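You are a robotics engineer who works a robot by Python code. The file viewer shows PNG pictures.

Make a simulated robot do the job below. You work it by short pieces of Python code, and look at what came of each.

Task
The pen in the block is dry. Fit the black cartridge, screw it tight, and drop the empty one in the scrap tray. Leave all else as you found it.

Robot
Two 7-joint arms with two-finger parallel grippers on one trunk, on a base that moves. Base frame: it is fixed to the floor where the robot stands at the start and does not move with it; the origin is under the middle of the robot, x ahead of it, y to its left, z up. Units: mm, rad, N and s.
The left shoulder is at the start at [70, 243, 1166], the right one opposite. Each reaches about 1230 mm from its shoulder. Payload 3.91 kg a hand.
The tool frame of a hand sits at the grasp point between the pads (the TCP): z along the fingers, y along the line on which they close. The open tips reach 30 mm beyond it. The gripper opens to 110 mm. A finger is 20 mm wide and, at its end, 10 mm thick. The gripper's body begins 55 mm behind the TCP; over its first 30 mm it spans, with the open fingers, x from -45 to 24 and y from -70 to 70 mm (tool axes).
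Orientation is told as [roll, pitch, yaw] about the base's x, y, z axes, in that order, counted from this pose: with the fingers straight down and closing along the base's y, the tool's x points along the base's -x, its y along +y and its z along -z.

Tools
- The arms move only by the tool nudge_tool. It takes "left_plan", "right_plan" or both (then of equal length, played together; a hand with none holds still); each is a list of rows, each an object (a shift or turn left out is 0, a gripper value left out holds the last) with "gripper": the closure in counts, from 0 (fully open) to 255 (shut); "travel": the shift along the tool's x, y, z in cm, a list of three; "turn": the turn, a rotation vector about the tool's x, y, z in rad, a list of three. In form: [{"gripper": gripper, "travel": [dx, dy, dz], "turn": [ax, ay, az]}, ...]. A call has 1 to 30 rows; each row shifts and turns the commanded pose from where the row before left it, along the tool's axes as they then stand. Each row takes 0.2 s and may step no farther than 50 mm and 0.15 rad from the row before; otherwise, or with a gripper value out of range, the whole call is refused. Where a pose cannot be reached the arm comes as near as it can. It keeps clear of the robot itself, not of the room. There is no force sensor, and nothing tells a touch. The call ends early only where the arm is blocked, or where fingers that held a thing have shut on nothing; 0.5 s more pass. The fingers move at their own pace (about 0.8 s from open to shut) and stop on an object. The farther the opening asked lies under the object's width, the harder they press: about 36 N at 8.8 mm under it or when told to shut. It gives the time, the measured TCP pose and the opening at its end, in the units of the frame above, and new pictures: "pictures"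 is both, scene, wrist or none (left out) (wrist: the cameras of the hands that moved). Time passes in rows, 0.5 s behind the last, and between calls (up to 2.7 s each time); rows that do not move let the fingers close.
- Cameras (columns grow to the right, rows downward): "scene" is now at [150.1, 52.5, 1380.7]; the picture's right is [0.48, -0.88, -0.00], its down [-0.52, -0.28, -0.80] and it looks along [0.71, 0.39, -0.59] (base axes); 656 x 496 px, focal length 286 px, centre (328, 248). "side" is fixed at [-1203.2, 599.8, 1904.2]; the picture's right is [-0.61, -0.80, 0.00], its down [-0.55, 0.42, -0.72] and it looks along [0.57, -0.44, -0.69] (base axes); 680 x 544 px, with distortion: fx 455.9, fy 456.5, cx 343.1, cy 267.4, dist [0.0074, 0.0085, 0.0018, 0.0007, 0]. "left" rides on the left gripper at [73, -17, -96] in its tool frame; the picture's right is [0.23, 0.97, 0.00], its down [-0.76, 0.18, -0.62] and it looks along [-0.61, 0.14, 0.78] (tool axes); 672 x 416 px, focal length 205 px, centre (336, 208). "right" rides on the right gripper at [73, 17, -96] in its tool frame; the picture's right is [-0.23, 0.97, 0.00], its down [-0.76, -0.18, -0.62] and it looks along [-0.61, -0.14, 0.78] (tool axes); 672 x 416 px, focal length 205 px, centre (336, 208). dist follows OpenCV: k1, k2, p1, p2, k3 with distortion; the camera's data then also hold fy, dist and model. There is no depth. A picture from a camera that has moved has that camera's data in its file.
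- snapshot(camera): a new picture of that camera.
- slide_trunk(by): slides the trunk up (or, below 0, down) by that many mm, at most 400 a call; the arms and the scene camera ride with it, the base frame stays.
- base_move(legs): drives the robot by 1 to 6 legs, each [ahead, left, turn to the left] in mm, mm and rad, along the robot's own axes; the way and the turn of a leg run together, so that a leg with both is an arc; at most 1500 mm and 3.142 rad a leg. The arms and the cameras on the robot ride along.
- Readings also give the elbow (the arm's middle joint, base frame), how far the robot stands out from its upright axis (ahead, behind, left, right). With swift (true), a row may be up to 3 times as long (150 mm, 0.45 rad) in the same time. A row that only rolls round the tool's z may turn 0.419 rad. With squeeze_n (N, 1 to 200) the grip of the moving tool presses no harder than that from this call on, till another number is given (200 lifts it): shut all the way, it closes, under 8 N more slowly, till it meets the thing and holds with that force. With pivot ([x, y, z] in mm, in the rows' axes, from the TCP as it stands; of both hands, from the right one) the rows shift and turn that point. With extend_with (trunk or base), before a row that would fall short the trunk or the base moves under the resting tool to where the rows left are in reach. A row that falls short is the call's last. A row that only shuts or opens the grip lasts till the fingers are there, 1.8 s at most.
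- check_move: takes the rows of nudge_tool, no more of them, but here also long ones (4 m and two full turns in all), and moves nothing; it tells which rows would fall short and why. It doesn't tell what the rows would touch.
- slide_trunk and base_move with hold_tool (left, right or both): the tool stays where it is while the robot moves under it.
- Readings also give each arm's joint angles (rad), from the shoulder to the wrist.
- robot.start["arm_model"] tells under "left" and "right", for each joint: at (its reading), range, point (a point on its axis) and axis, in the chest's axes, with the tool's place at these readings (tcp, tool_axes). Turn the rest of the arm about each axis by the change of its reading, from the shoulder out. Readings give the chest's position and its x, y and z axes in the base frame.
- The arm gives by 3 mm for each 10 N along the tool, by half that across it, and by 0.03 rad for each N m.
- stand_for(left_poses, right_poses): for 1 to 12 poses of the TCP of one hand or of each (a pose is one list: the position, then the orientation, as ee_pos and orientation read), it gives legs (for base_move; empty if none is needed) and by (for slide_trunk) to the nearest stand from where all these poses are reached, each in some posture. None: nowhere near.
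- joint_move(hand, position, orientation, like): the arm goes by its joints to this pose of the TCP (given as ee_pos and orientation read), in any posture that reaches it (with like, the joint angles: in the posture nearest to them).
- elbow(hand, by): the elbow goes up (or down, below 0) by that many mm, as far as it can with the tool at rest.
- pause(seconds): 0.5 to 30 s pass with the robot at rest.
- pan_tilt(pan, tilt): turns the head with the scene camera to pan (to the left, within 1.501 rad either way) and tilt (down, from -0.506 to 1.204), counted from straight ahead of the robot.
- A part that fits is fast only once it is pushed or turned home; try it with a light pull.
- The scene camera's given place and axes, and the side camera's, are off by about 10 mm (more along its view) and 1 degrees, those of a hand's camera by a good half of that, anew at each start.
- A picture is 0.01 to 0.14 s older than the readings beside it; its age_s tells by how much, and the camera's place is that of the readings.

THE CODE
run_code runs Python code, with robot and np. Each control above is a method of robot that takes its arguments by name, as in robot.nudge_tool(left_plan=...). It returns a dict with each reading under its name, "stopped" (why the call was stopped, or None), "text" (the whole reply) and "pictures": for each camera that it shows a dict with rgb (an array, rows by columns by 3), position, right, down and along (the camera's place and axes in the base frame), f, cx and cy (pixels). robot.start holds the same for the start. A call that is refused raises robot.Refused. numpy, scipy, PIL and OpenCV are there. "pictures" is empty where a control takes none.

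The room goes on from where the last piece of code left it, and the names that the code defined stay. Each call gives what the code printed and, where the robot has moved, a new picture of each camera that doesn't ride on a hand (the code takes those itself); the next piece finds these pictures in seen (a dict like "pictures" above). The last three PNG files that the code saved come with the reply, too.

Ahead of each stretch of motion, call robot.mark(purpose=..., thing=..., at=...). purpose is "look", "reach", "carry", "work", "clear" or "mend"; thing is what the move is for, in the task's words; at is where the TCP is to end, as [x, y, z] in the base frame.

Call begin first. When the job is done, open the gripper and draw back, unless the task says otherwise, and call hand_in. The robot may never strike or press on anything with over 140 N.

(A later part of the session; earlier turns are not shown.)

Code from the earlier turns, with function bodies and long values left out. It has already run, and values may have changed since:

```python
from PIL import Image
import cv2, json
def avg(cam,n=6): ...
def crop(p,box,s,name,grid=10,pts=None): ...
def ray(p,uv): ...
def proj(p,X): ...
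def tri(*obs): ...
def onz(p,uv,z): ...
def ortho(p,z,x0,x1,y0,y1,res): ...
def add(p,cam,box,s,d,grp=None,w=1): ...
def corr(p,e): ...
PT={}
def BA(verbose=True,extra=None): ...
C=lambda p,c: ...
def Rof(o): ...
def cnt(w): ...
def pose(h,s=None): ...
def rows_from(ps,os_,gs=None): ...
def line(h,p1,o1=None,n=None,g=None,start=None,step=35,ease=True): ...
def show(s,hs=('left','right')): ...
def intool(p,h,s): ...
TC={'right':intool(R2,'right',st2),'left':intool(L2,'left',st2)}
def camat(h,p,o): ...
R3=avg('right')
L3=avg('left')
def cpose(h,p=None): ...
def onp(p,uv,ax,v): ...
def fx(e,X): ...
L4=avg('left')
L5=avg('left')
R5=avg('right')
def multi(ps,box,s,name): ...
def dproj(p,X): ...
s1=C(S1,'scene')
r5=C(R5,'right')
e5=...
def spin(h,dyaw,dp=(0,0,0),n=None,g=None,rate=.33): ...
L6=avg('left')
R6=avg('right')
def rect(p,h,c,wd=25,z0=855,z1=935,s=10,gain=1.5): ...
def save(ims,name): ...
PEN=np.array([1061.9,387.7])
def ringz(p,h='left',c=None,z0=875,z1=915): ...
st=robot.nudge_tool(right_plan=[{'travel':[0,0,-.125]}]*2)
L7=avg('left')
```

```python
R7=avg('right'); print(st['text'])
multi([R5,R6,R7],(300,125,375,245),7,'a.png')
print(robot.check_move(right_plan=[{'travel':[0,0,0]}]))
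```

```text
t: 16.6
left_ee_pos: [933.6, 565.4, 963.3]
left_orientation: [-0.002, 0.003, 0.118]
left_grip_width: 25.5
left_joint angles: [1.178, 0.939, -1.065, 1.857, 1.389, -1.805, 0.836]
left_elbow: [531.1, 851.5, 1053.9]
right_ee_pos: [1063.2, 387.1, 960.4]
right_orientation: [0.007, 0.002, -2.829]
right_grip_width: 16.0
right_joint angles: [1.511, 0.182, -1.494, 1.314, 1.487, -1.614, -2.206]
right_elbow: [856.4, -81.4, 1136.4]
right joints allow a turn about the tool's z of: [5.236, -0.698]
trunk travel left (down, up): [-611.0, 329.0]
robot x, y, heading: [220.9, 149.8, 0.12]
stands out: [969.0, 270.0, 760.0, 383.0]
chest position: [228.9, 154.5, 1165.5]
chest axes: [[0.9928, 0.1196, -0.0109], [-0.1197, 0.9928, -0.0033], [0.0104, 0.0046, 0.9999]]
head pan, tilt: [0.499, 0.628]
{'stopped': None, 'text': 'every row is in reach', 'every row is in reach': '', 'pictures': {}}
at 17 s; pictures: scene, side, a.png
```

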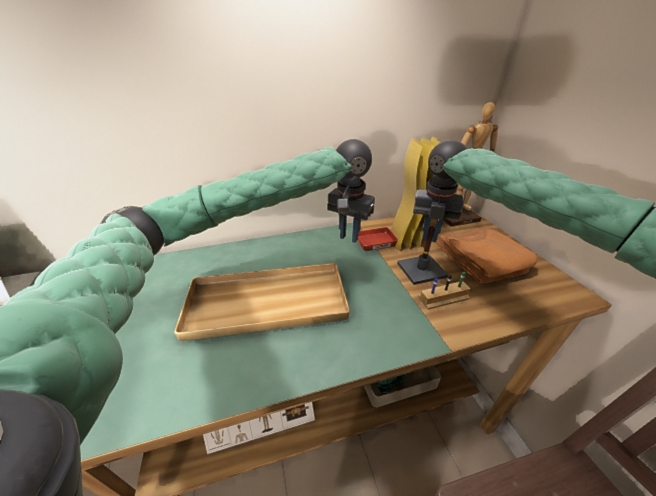

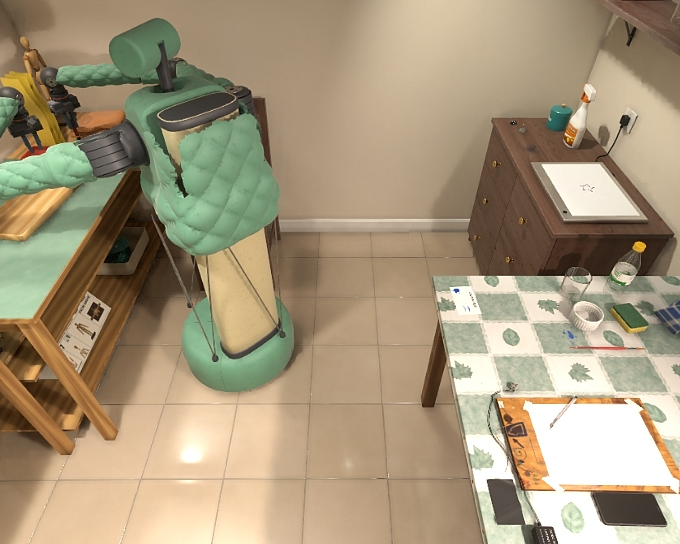

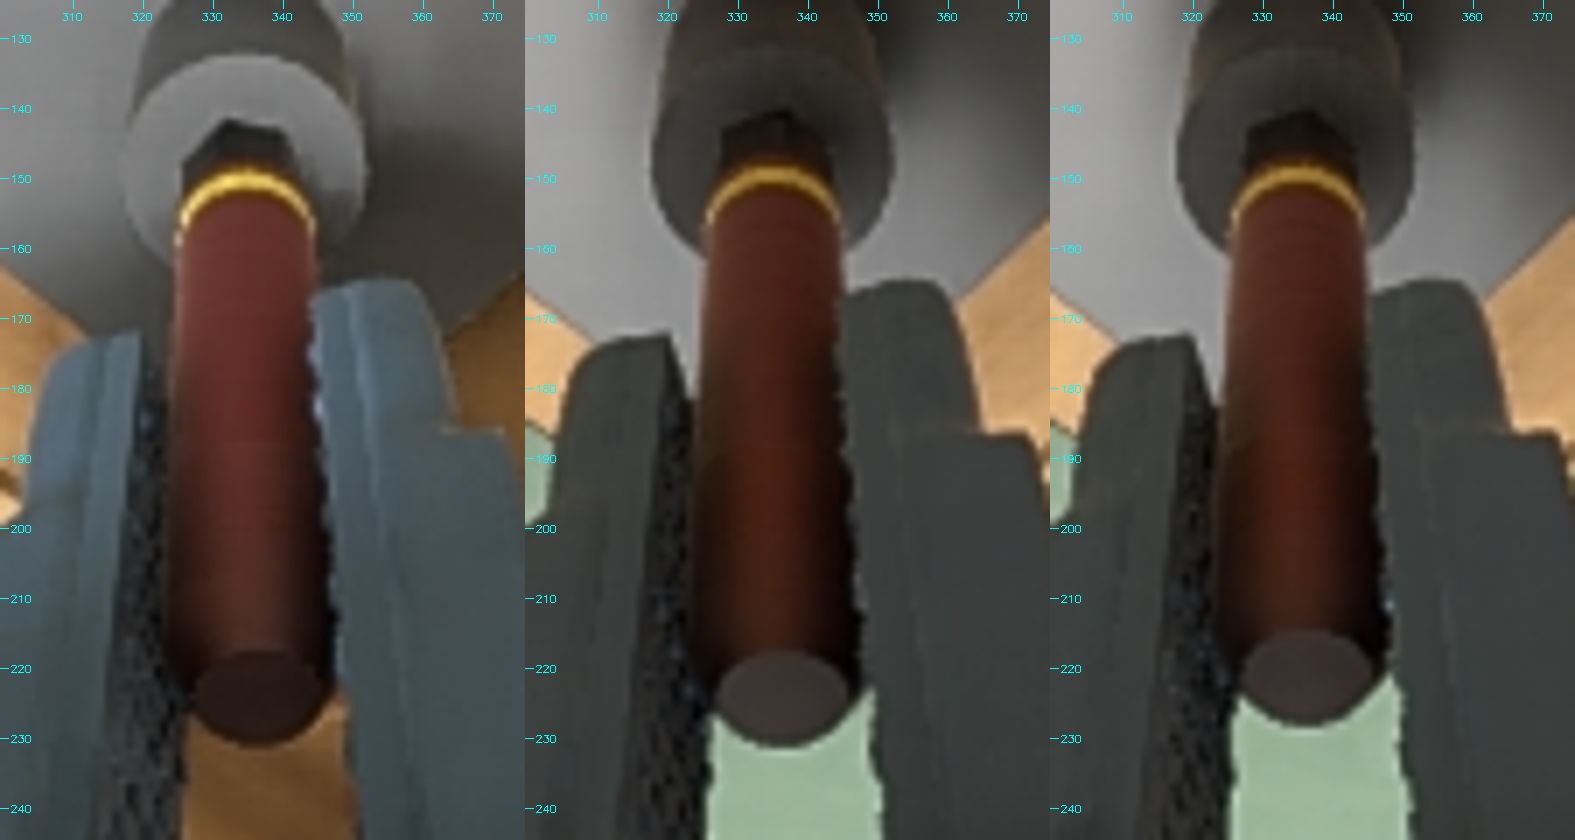

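```python
robot.mark(purpose='work',thing='pen barrel (new grip to unscrew further)',at=[1062,388,958])
st=robot.nudge_tool(right_plan=[{'gripper':int(cnt(28))}]+spin('right',-5.1,(0,0,-1.8),rate=.39)); show(st,['right']); print(cpose('right'))
L8=avg('left');R8=avg('right'); print(ringz(L8))
save([rect(p,'left',PEN) for p in (L3,L7,L8)],'a.png')
multi([R3,R8],(290,125,385,245),7,'b.png')
```

```text
t 20.8 stopped None chest [228.7, 154.8, 1164.0] [220.9, 149.8, 0.12]
right [1061.9, 387.9, 958.3] [-0.001, 0.001, -1.648] 27.9 [1.4, 0.162, -1.319, 1.316, 1.339, -1.733, 2.878] [850.8, -70.9, 1082.5]
(array([1061.686,  388.115,  958.722]), array([ 0.002,  0.002, -1.648]))
887.37
at 21 s; pictures: scene, side, a.png, b.png
```

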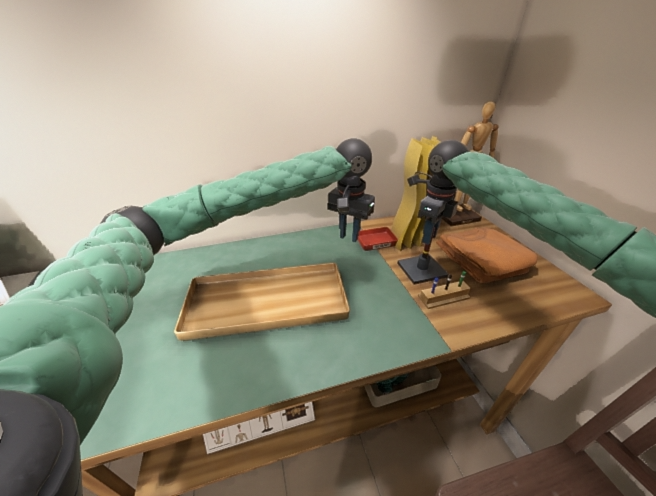

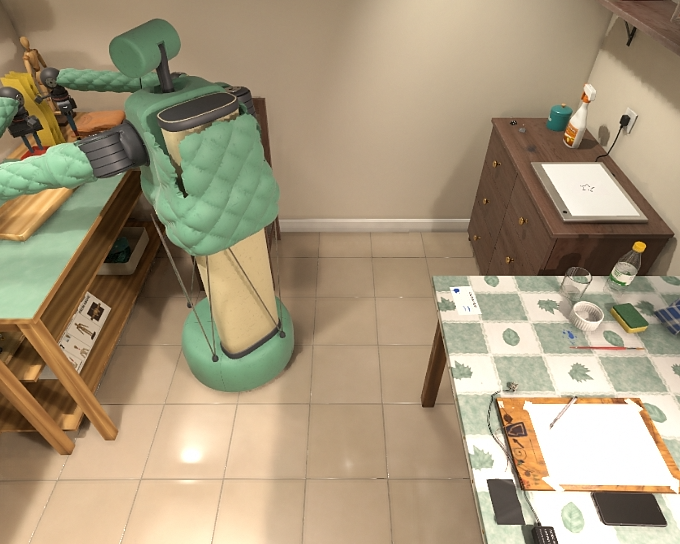

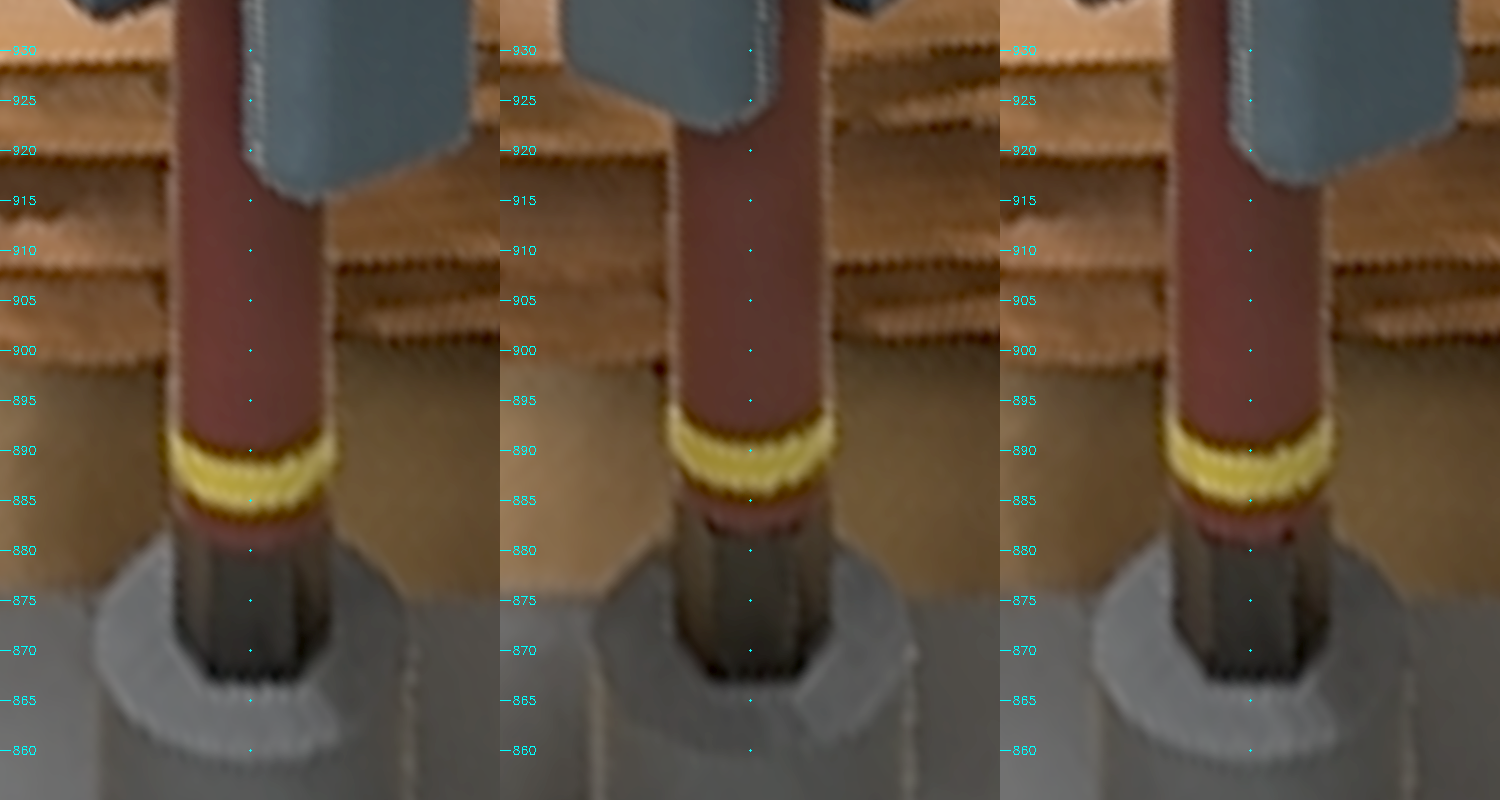

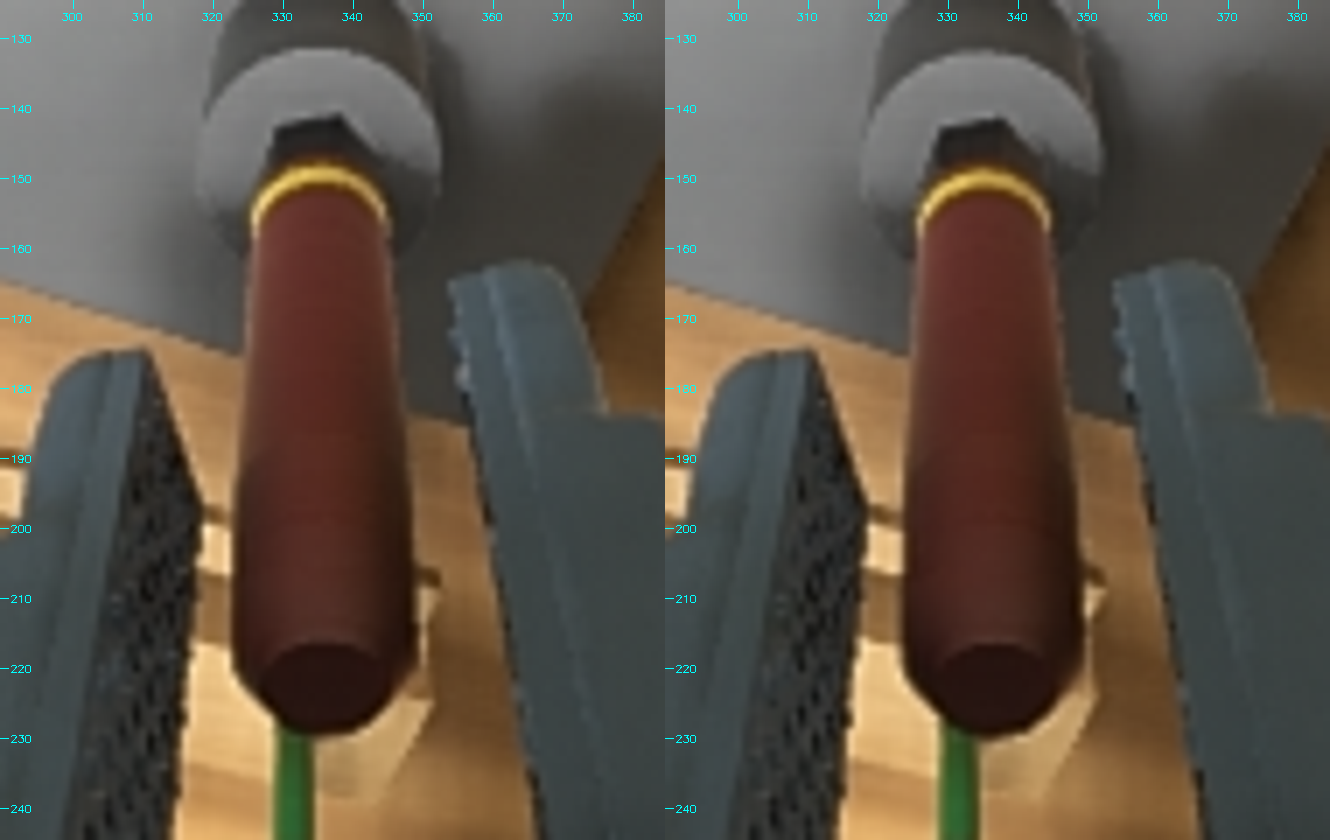

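```python
robot.mark(purpose='work',thing='pen barrel (unscrew)',at=[1062,388,961])
st=robot.nudge_tool(right_plan=[{'gripper':255}]+spin('right',5.1,(0,0,2.5),g=0)); show(st,['right']); print(cpose('right'))
L9=avg('left');R9=avg('right'); print(ringz(L9))
save([rect(p,'left',PEN) for p in (L3,L8,L9)],'a.png')
multi([R8,R9],(290,125,385,245),7,'b.png')
```

```text
t 25.0 stopped None chest [228.5, 154.5, 1164.3] [220.9, 149.8, 0.12]
right [1061.1, 387.3, 961.2] [0.008, -0.004, -2.83] 14.4 [1.518, 0.178, -1.499, 1.311, 1.496, -1.62, -2.206] [856.8, -74.8, 1142.9]
(array([1061.026,  388.063,  961.919]), array([ 0.006, -0.003, -2.828]))
890.17
at 25 s; pictures: scene, side, a.png, b.png
```

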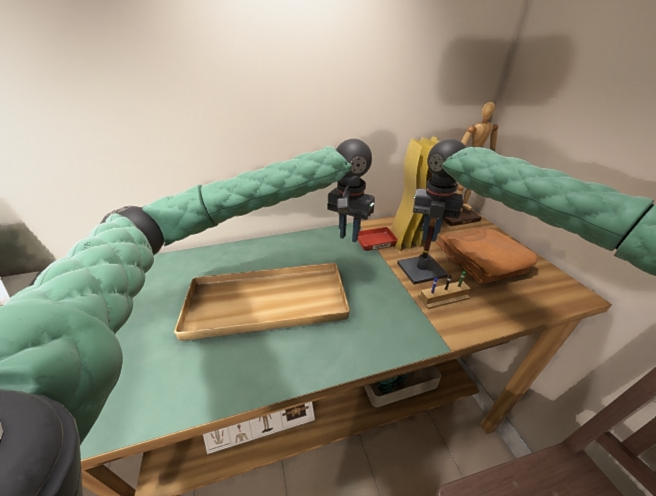

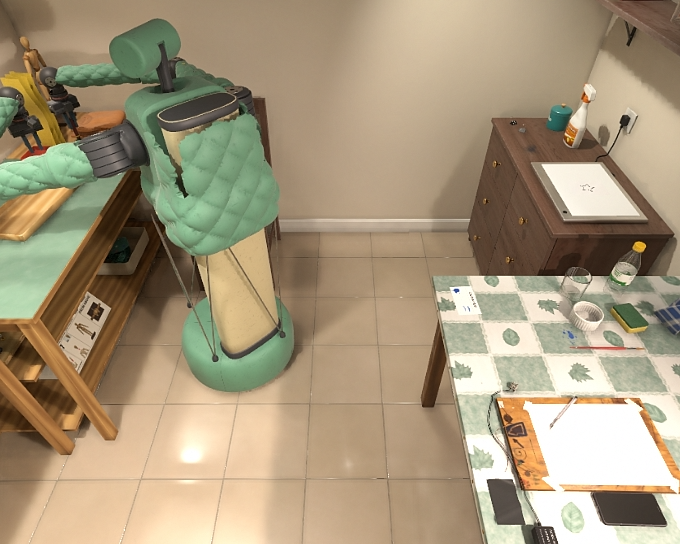

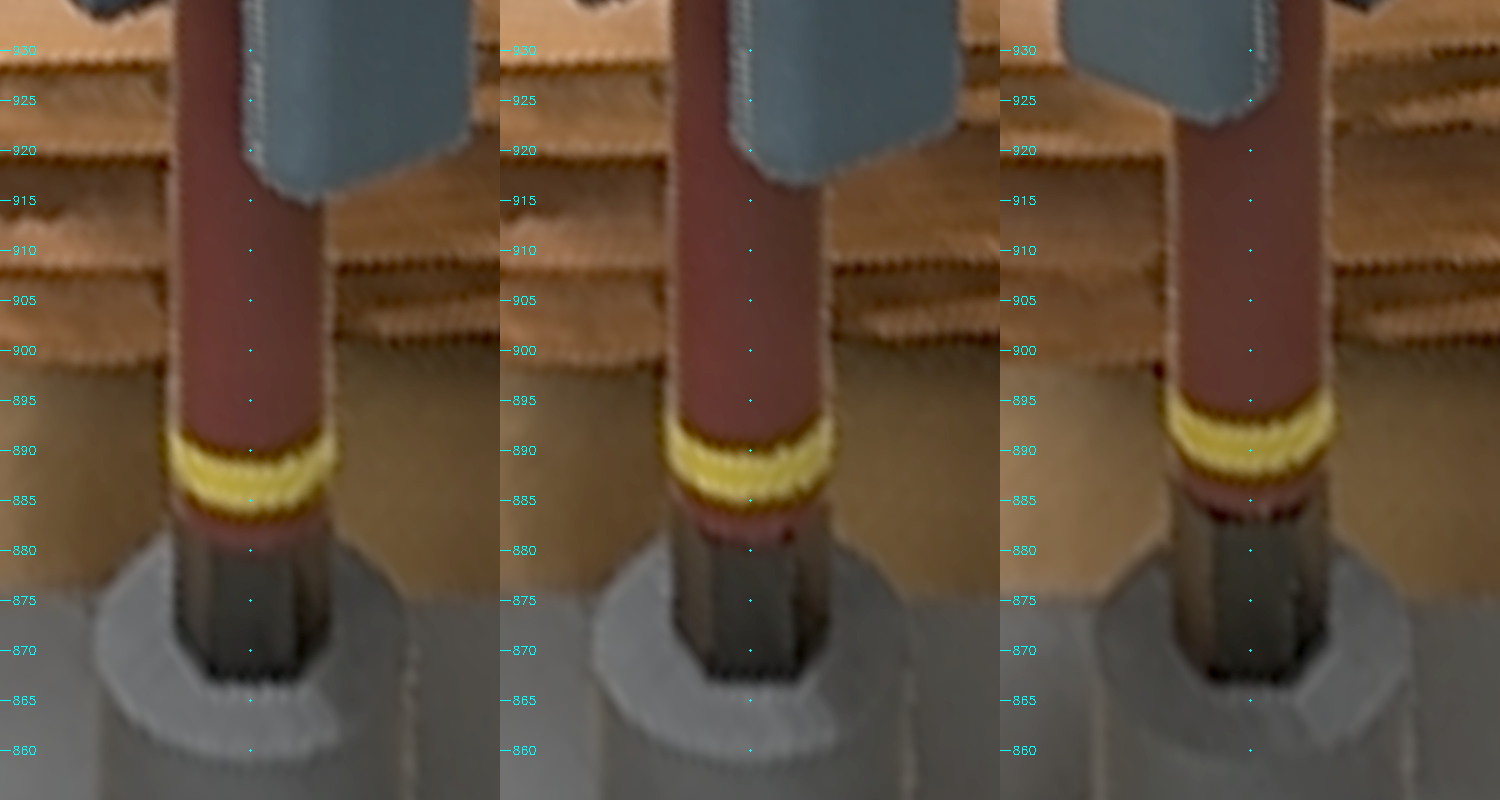

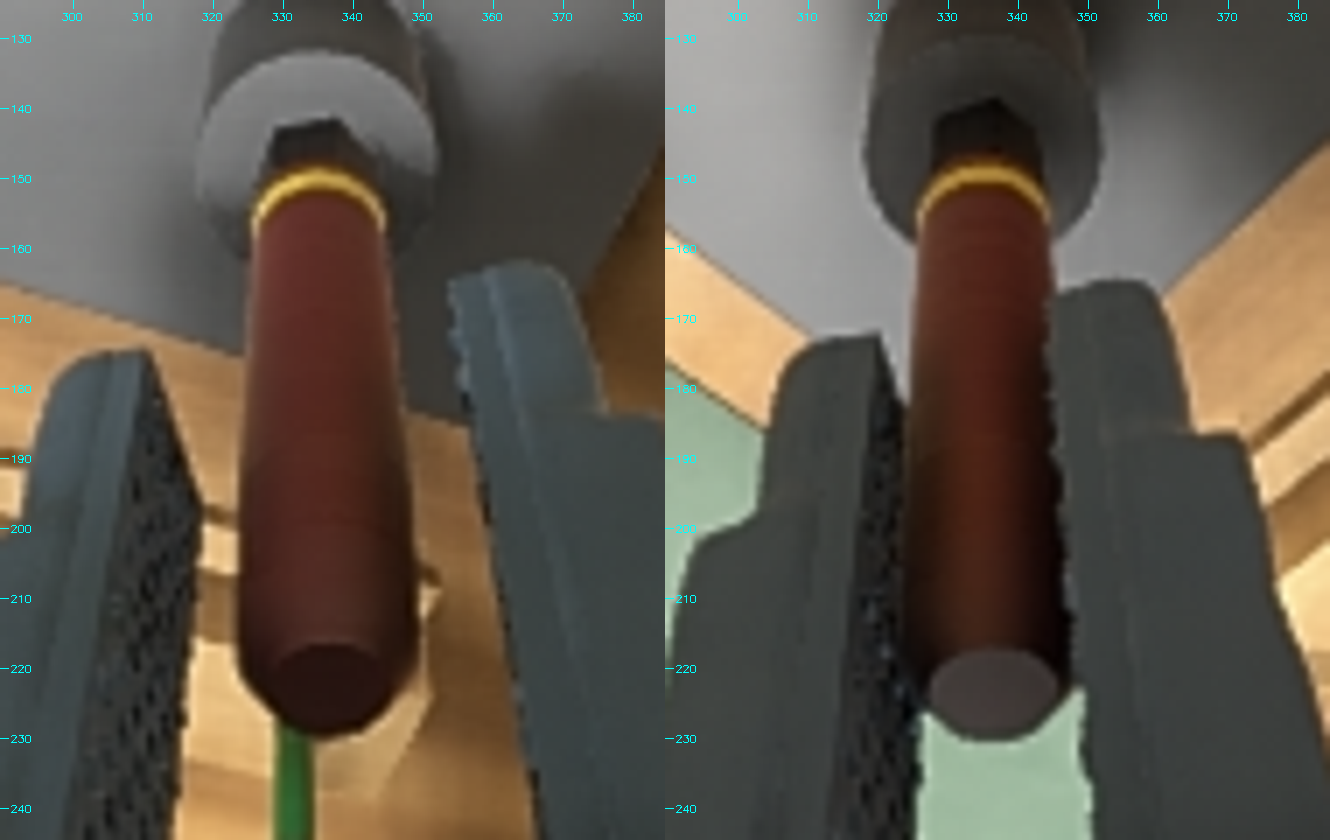

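```python
robot.mark(purpose='work',thing='pen barrel (new grip and unscrew)',at=[1062,388,962])
st=robot.nudge_tool(right_plan=[{'gripper':255,'travel':[0,0,.2]},{'gripper':int(cnt(28))}]+spin('right',-5.1,(0,0,0),rate=.39,g=28)); show(st,['right']); print(cpose('right'))
L10=avg('left'); print(ringz(L10))
st=robot.nudge_tool(right_plan=[{'gripper':255}]+spin('right',5.1,(0,0,3),g=0)); show(st,['right']); print(cpose('right'))
L11=avg('left');R11=avg('right'); print(ringz(L11))
save([rect(p,'left',PEN) for p in (L9,L10,L11)],'a.png')
multi([R9,R11],(290,125,385,245),7,'b.png')
```

```text
t 28.9 stopped None chest [228.7, 154.8, 1164.1] [220.9, 149.8, 0.12]
right [1061.9, 387.1, 959.4] [-0.004, -0.003, -1.654] 27.8 [1.403, 0.162, -1.323, 1.312, 1.346, -1.735, 2.882] [850.5, -74.9, 1086.3]
(array([1062.73 ,  386.554,  958.642]), array([-0.003, -0.003, -1.655]))
887.73
t 33.3 stopped None chest [228.6, 155.7, 1164.4] [220.9, 149.8, 0.12]
right [1060.6, 386.9, 962.9] [0.01, -0.005, -2.833] 15.0 [1.525, 0.178, -1.504, 1.311, 1.504, -1.616, -2.203] [859.1, -77.3, 1143.3]
(array([1061.755,  386.813,  961.556]), array([ 0.009, -0.005, -2.831]))
891.2
at 33 s; pictures: scene, side, a.png, b.png
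```

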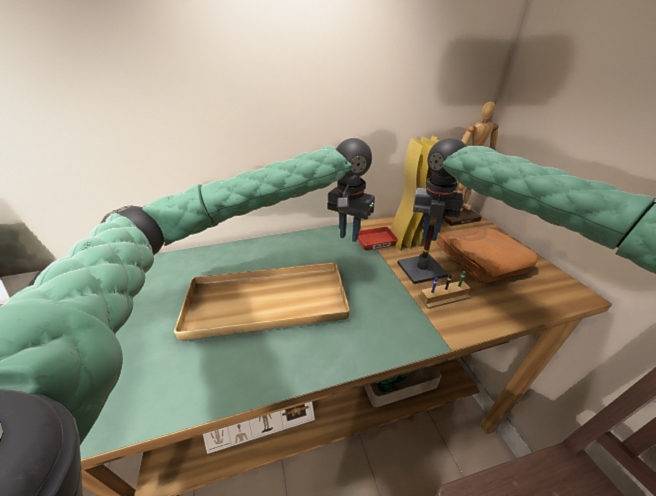

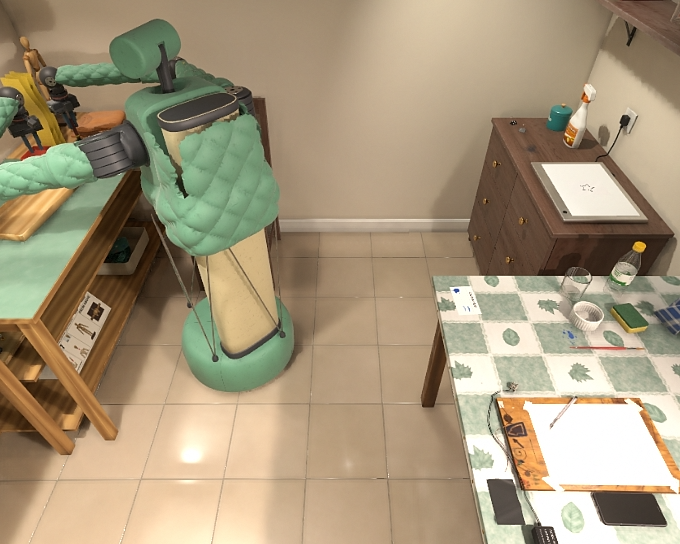

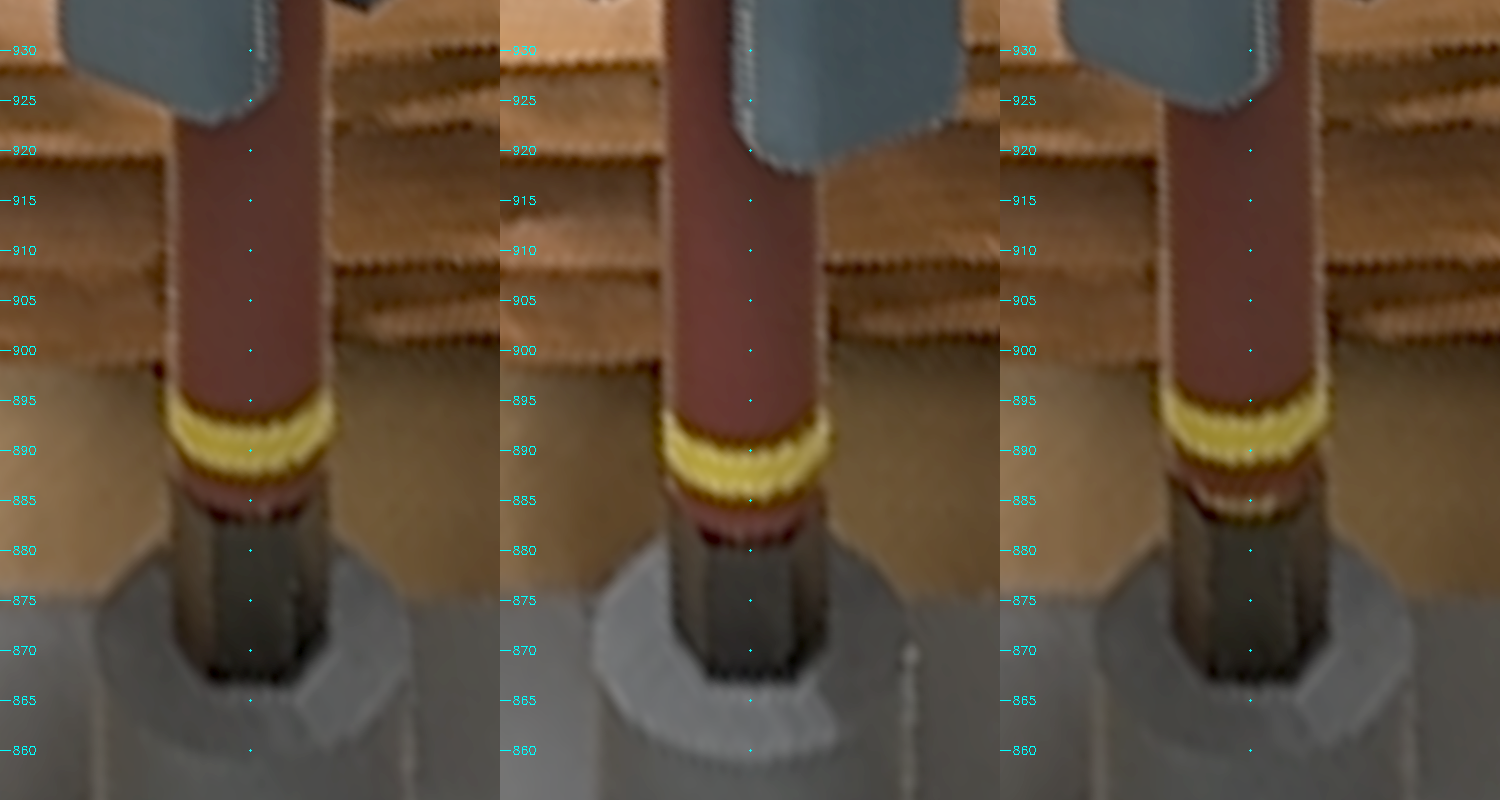

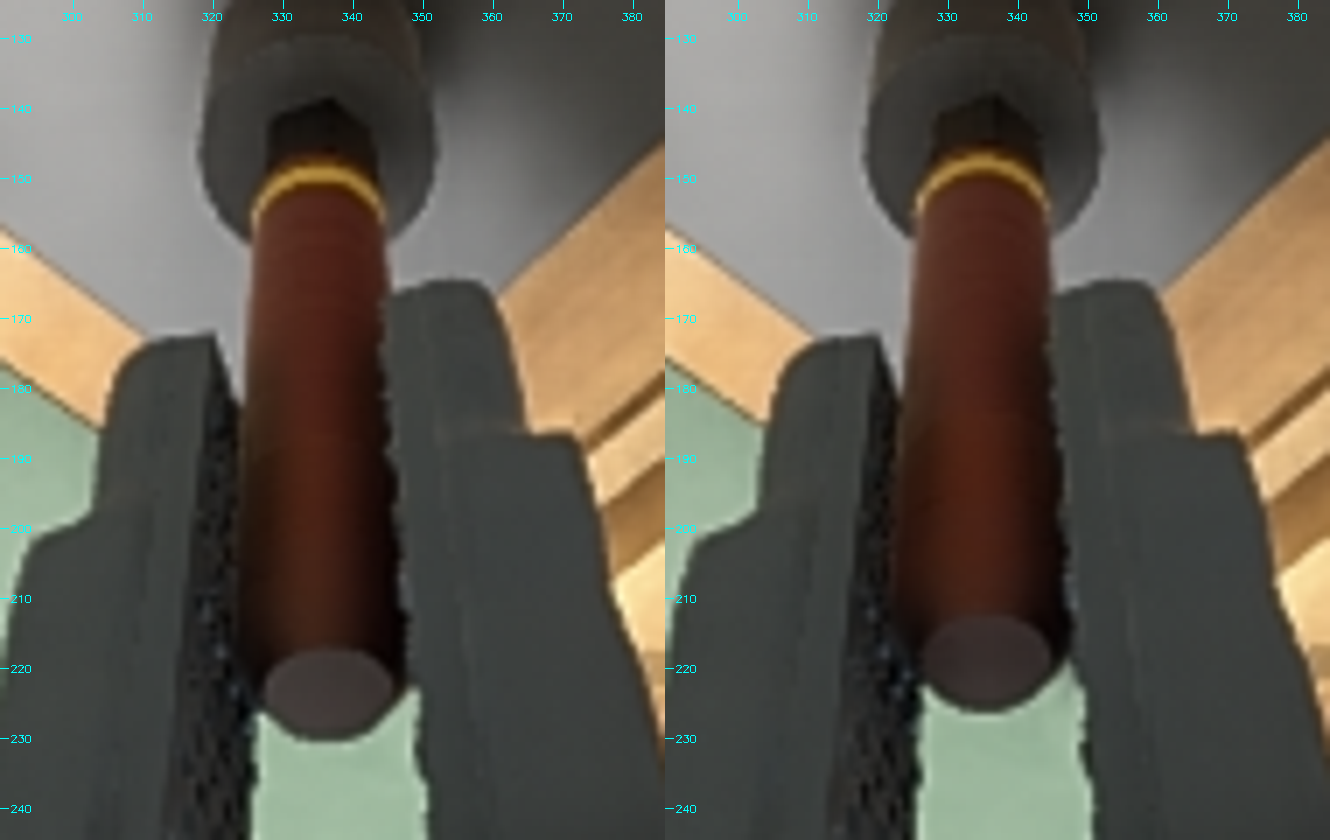

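```python
def shift(h,dp,n=1,g=None):
    p0,o0=cpose(h); return line(h,p0+dp,o0,n=n,g=g,start=(p0,o0))
robot.mark(purpose='work',thing='pen barrel (light pull)',at=[1062,388,965])
st=robot.nudge_tool(right_plan=shift('right',[-.6,.4,3],2,0)); show(st,['right']); print(cpose('right'))
L12=avg('left');R12=avg('right'); print(ringz(L12))
save([rect(p,'left',PEN) for p in (L10,L11,L12)],'a.png')
```

```text
t 34.1 stopped None chest [228.7, 155.7, 1164.4] [220.9, 149.8, 0.12]
right [1061.0, 387.9, 965.8] [0.01, -0.006, -2.834] 15.0 [1.527, 0.178, -1.503, 1.311, 1.506, -1.621, -2.199] [859.4, -79.4, 1141.4]
(array([1061.506,  389.284,  966.176]), array([ 0.008, -0.004, -2.837]))
894.37
at 34 s; pictures: scene, side, a.png
```

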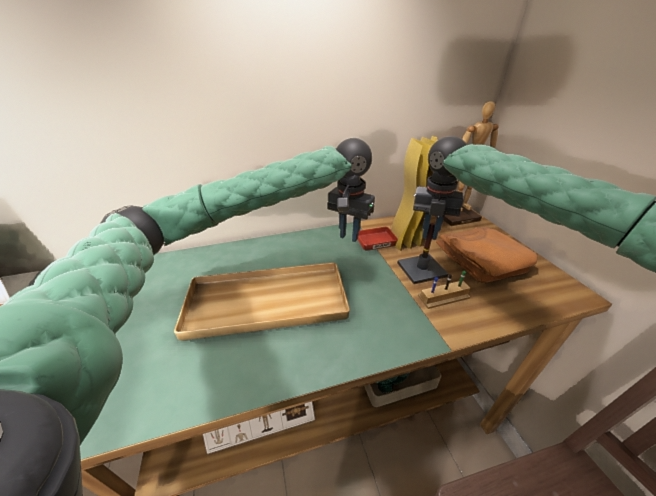

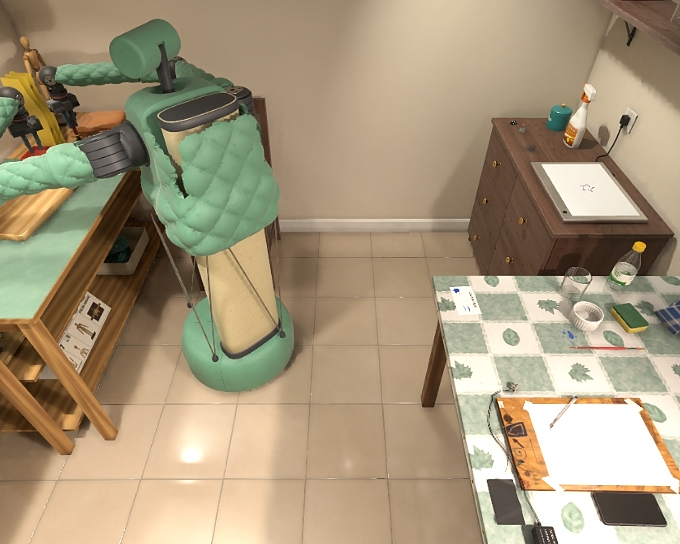

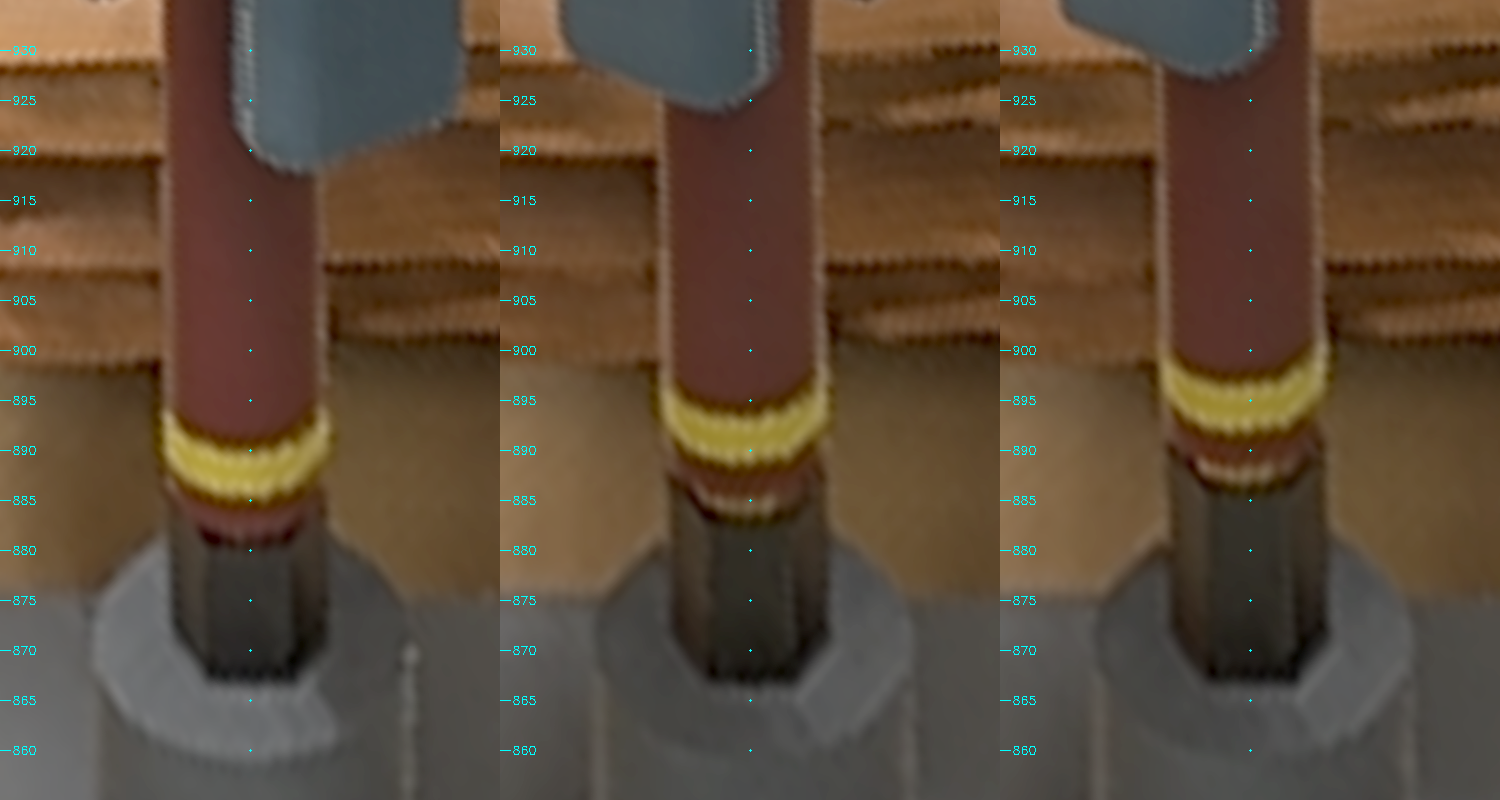

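```python
robot.mark(purpose='work',thing='pen barrel (new grip to unscrew further)',at=[1062,388,960])
st=robot.nudge_tool(right_plan=shift('right',[0,0,-5.3],2,0)+[{'gripper':int(cnt(28))}]+spin('right',-5.1,(0,0,0),rate=.39,g=28)); show(st,['right']); print(cpose('right'))
L13=avg('left');R13=avg('right'); print(ringz(L13))
t=C(TC['right'],'right'); ax=[proj(t,[0,0,z]) for z in (-14,-13,0,30,66,89)]; print(ax)
save([rect(p,'left',PEN) for p in (L3,L10,L13)],'a.png')
multi([R8,R13],(290,125,385,245),7,'b.png')
```

```text
t 38.2 stopped None chest [228.8, 156.0, 1164.4] [220.9, 149.8, 0.12]
right [1061.2, 388.5, 961.4] [-0.003, -0.002, -1.653] 28.2 [1.403, 0.162, -1.319, 1.314, 1.346, -1.735, 2.885] [850.8, -68.9, 1083.6]
(array([1061.214,  387.369,  959.738]), array([-0.002, -0.   , -1.654]))
889.25
[array([335.183, 224.169]), array([335.169, 222.88 ]), array([335.005, 207.673]), array([334.715, 180.891]), array([334.473, 158.504]), array([334.357, 147.709])]
at 38 s; pictures: scene, side, a.png, b.png
```

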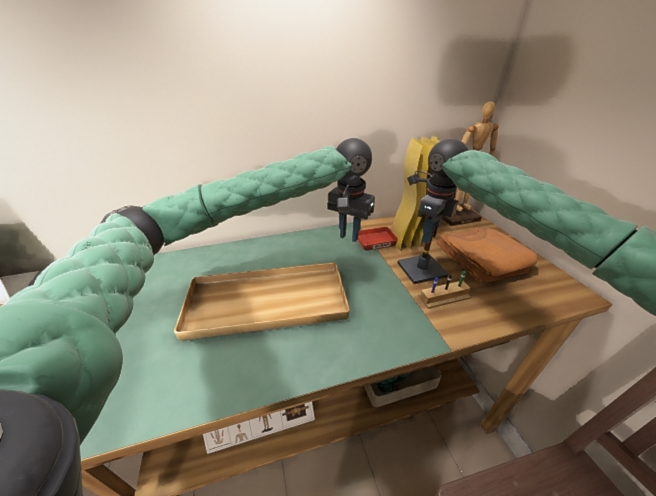

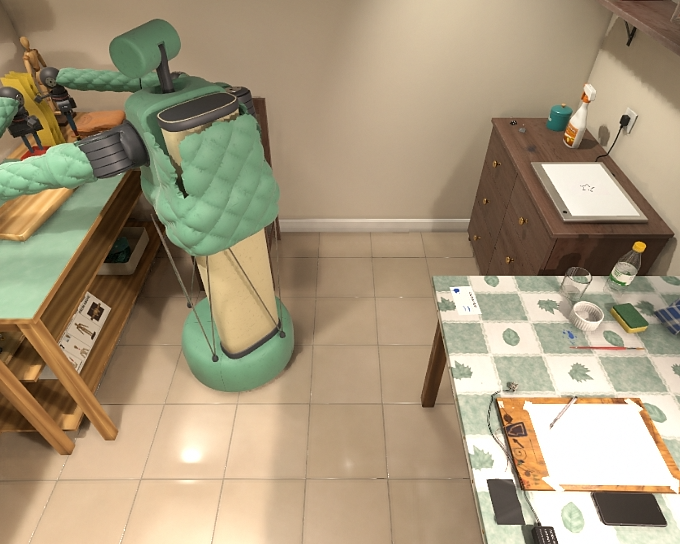

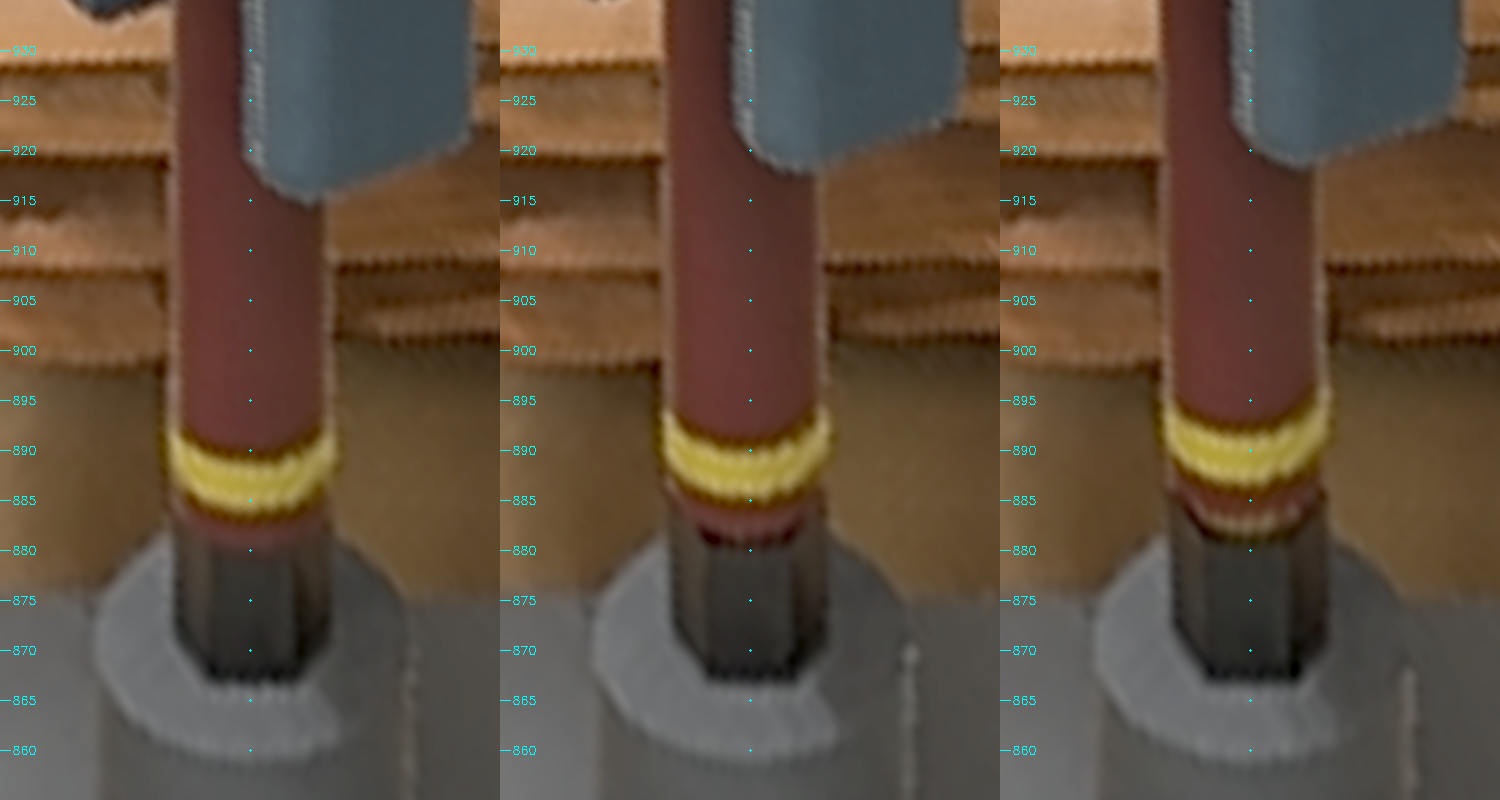

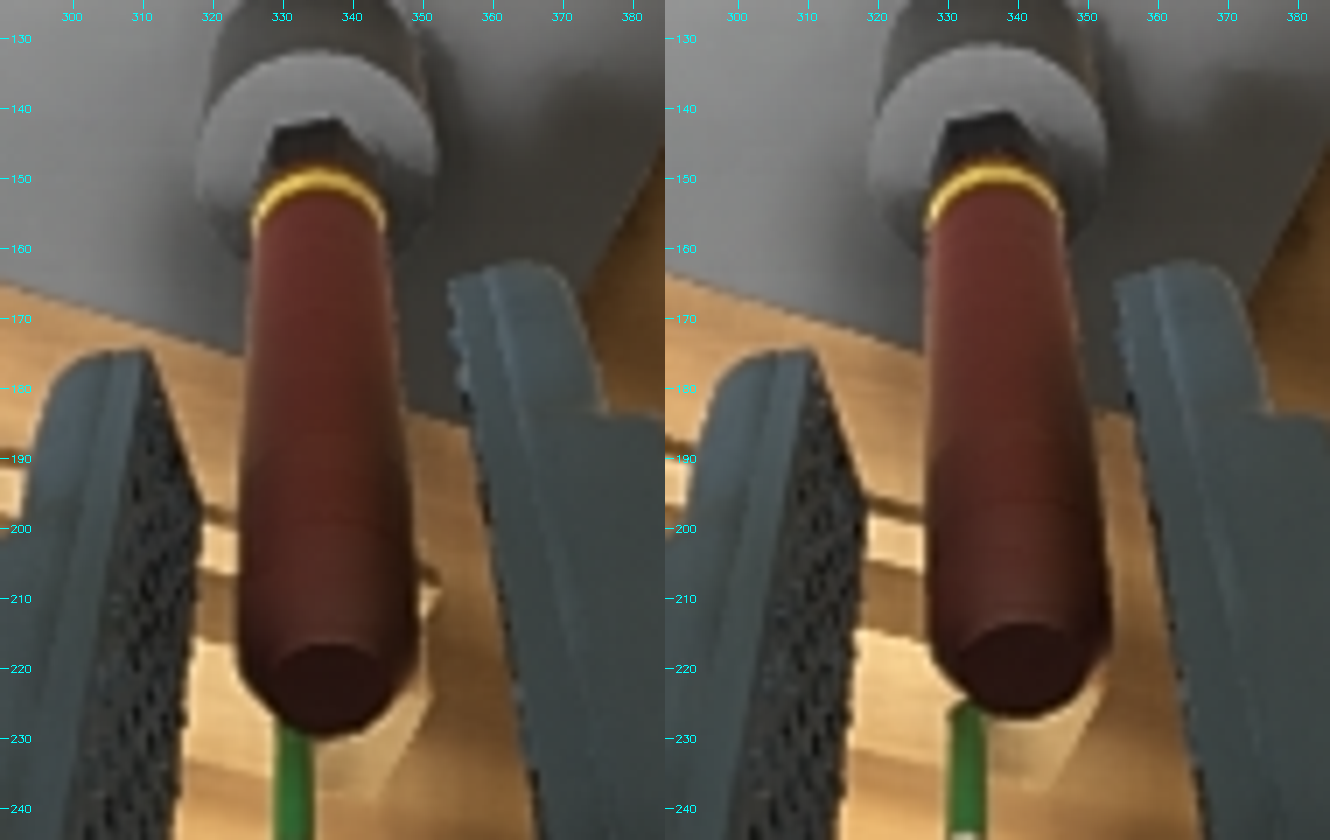

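```python
robot.mark(purpose='work',thing='pen barrel (unscrew)',at=[1062,388,964])
st=robot.nudge_tool(right_plan=shift('right',[.8,.8,0],1,0)+[{'gripper':255}]+spin('right',5.1,(-.2,-.7,3.5),g=0)); show(st,['right']); print(cpose('right'))
L14=avg('left');R14=avg('right'); print(ringz(L14))
save([rect(p,'left',PEN) for p in (L11,L13,L14)],'a.png')
multi([R9,R11,R14],(300,125,375,245),7,'b.png')
```

```text
t 42.4 stopped None chest [228.4, 155.4, 1166.4] [220.9, 149.8, 0.12]
right [1061.3, 389.3, 963.0] [0.007, -0.003, -2.832] 14.6 [1.52, 0.175, -1.497, 1.306, 1.494, -1.621, -2.204] [857.4, -73.7, 1141.2]
(array([1062.983,  390.382,  963.817]), array([ 0.006, -0.003, -2.835]))
891.43
at 43 s; pictures: scene, side, a.png, b.png
```

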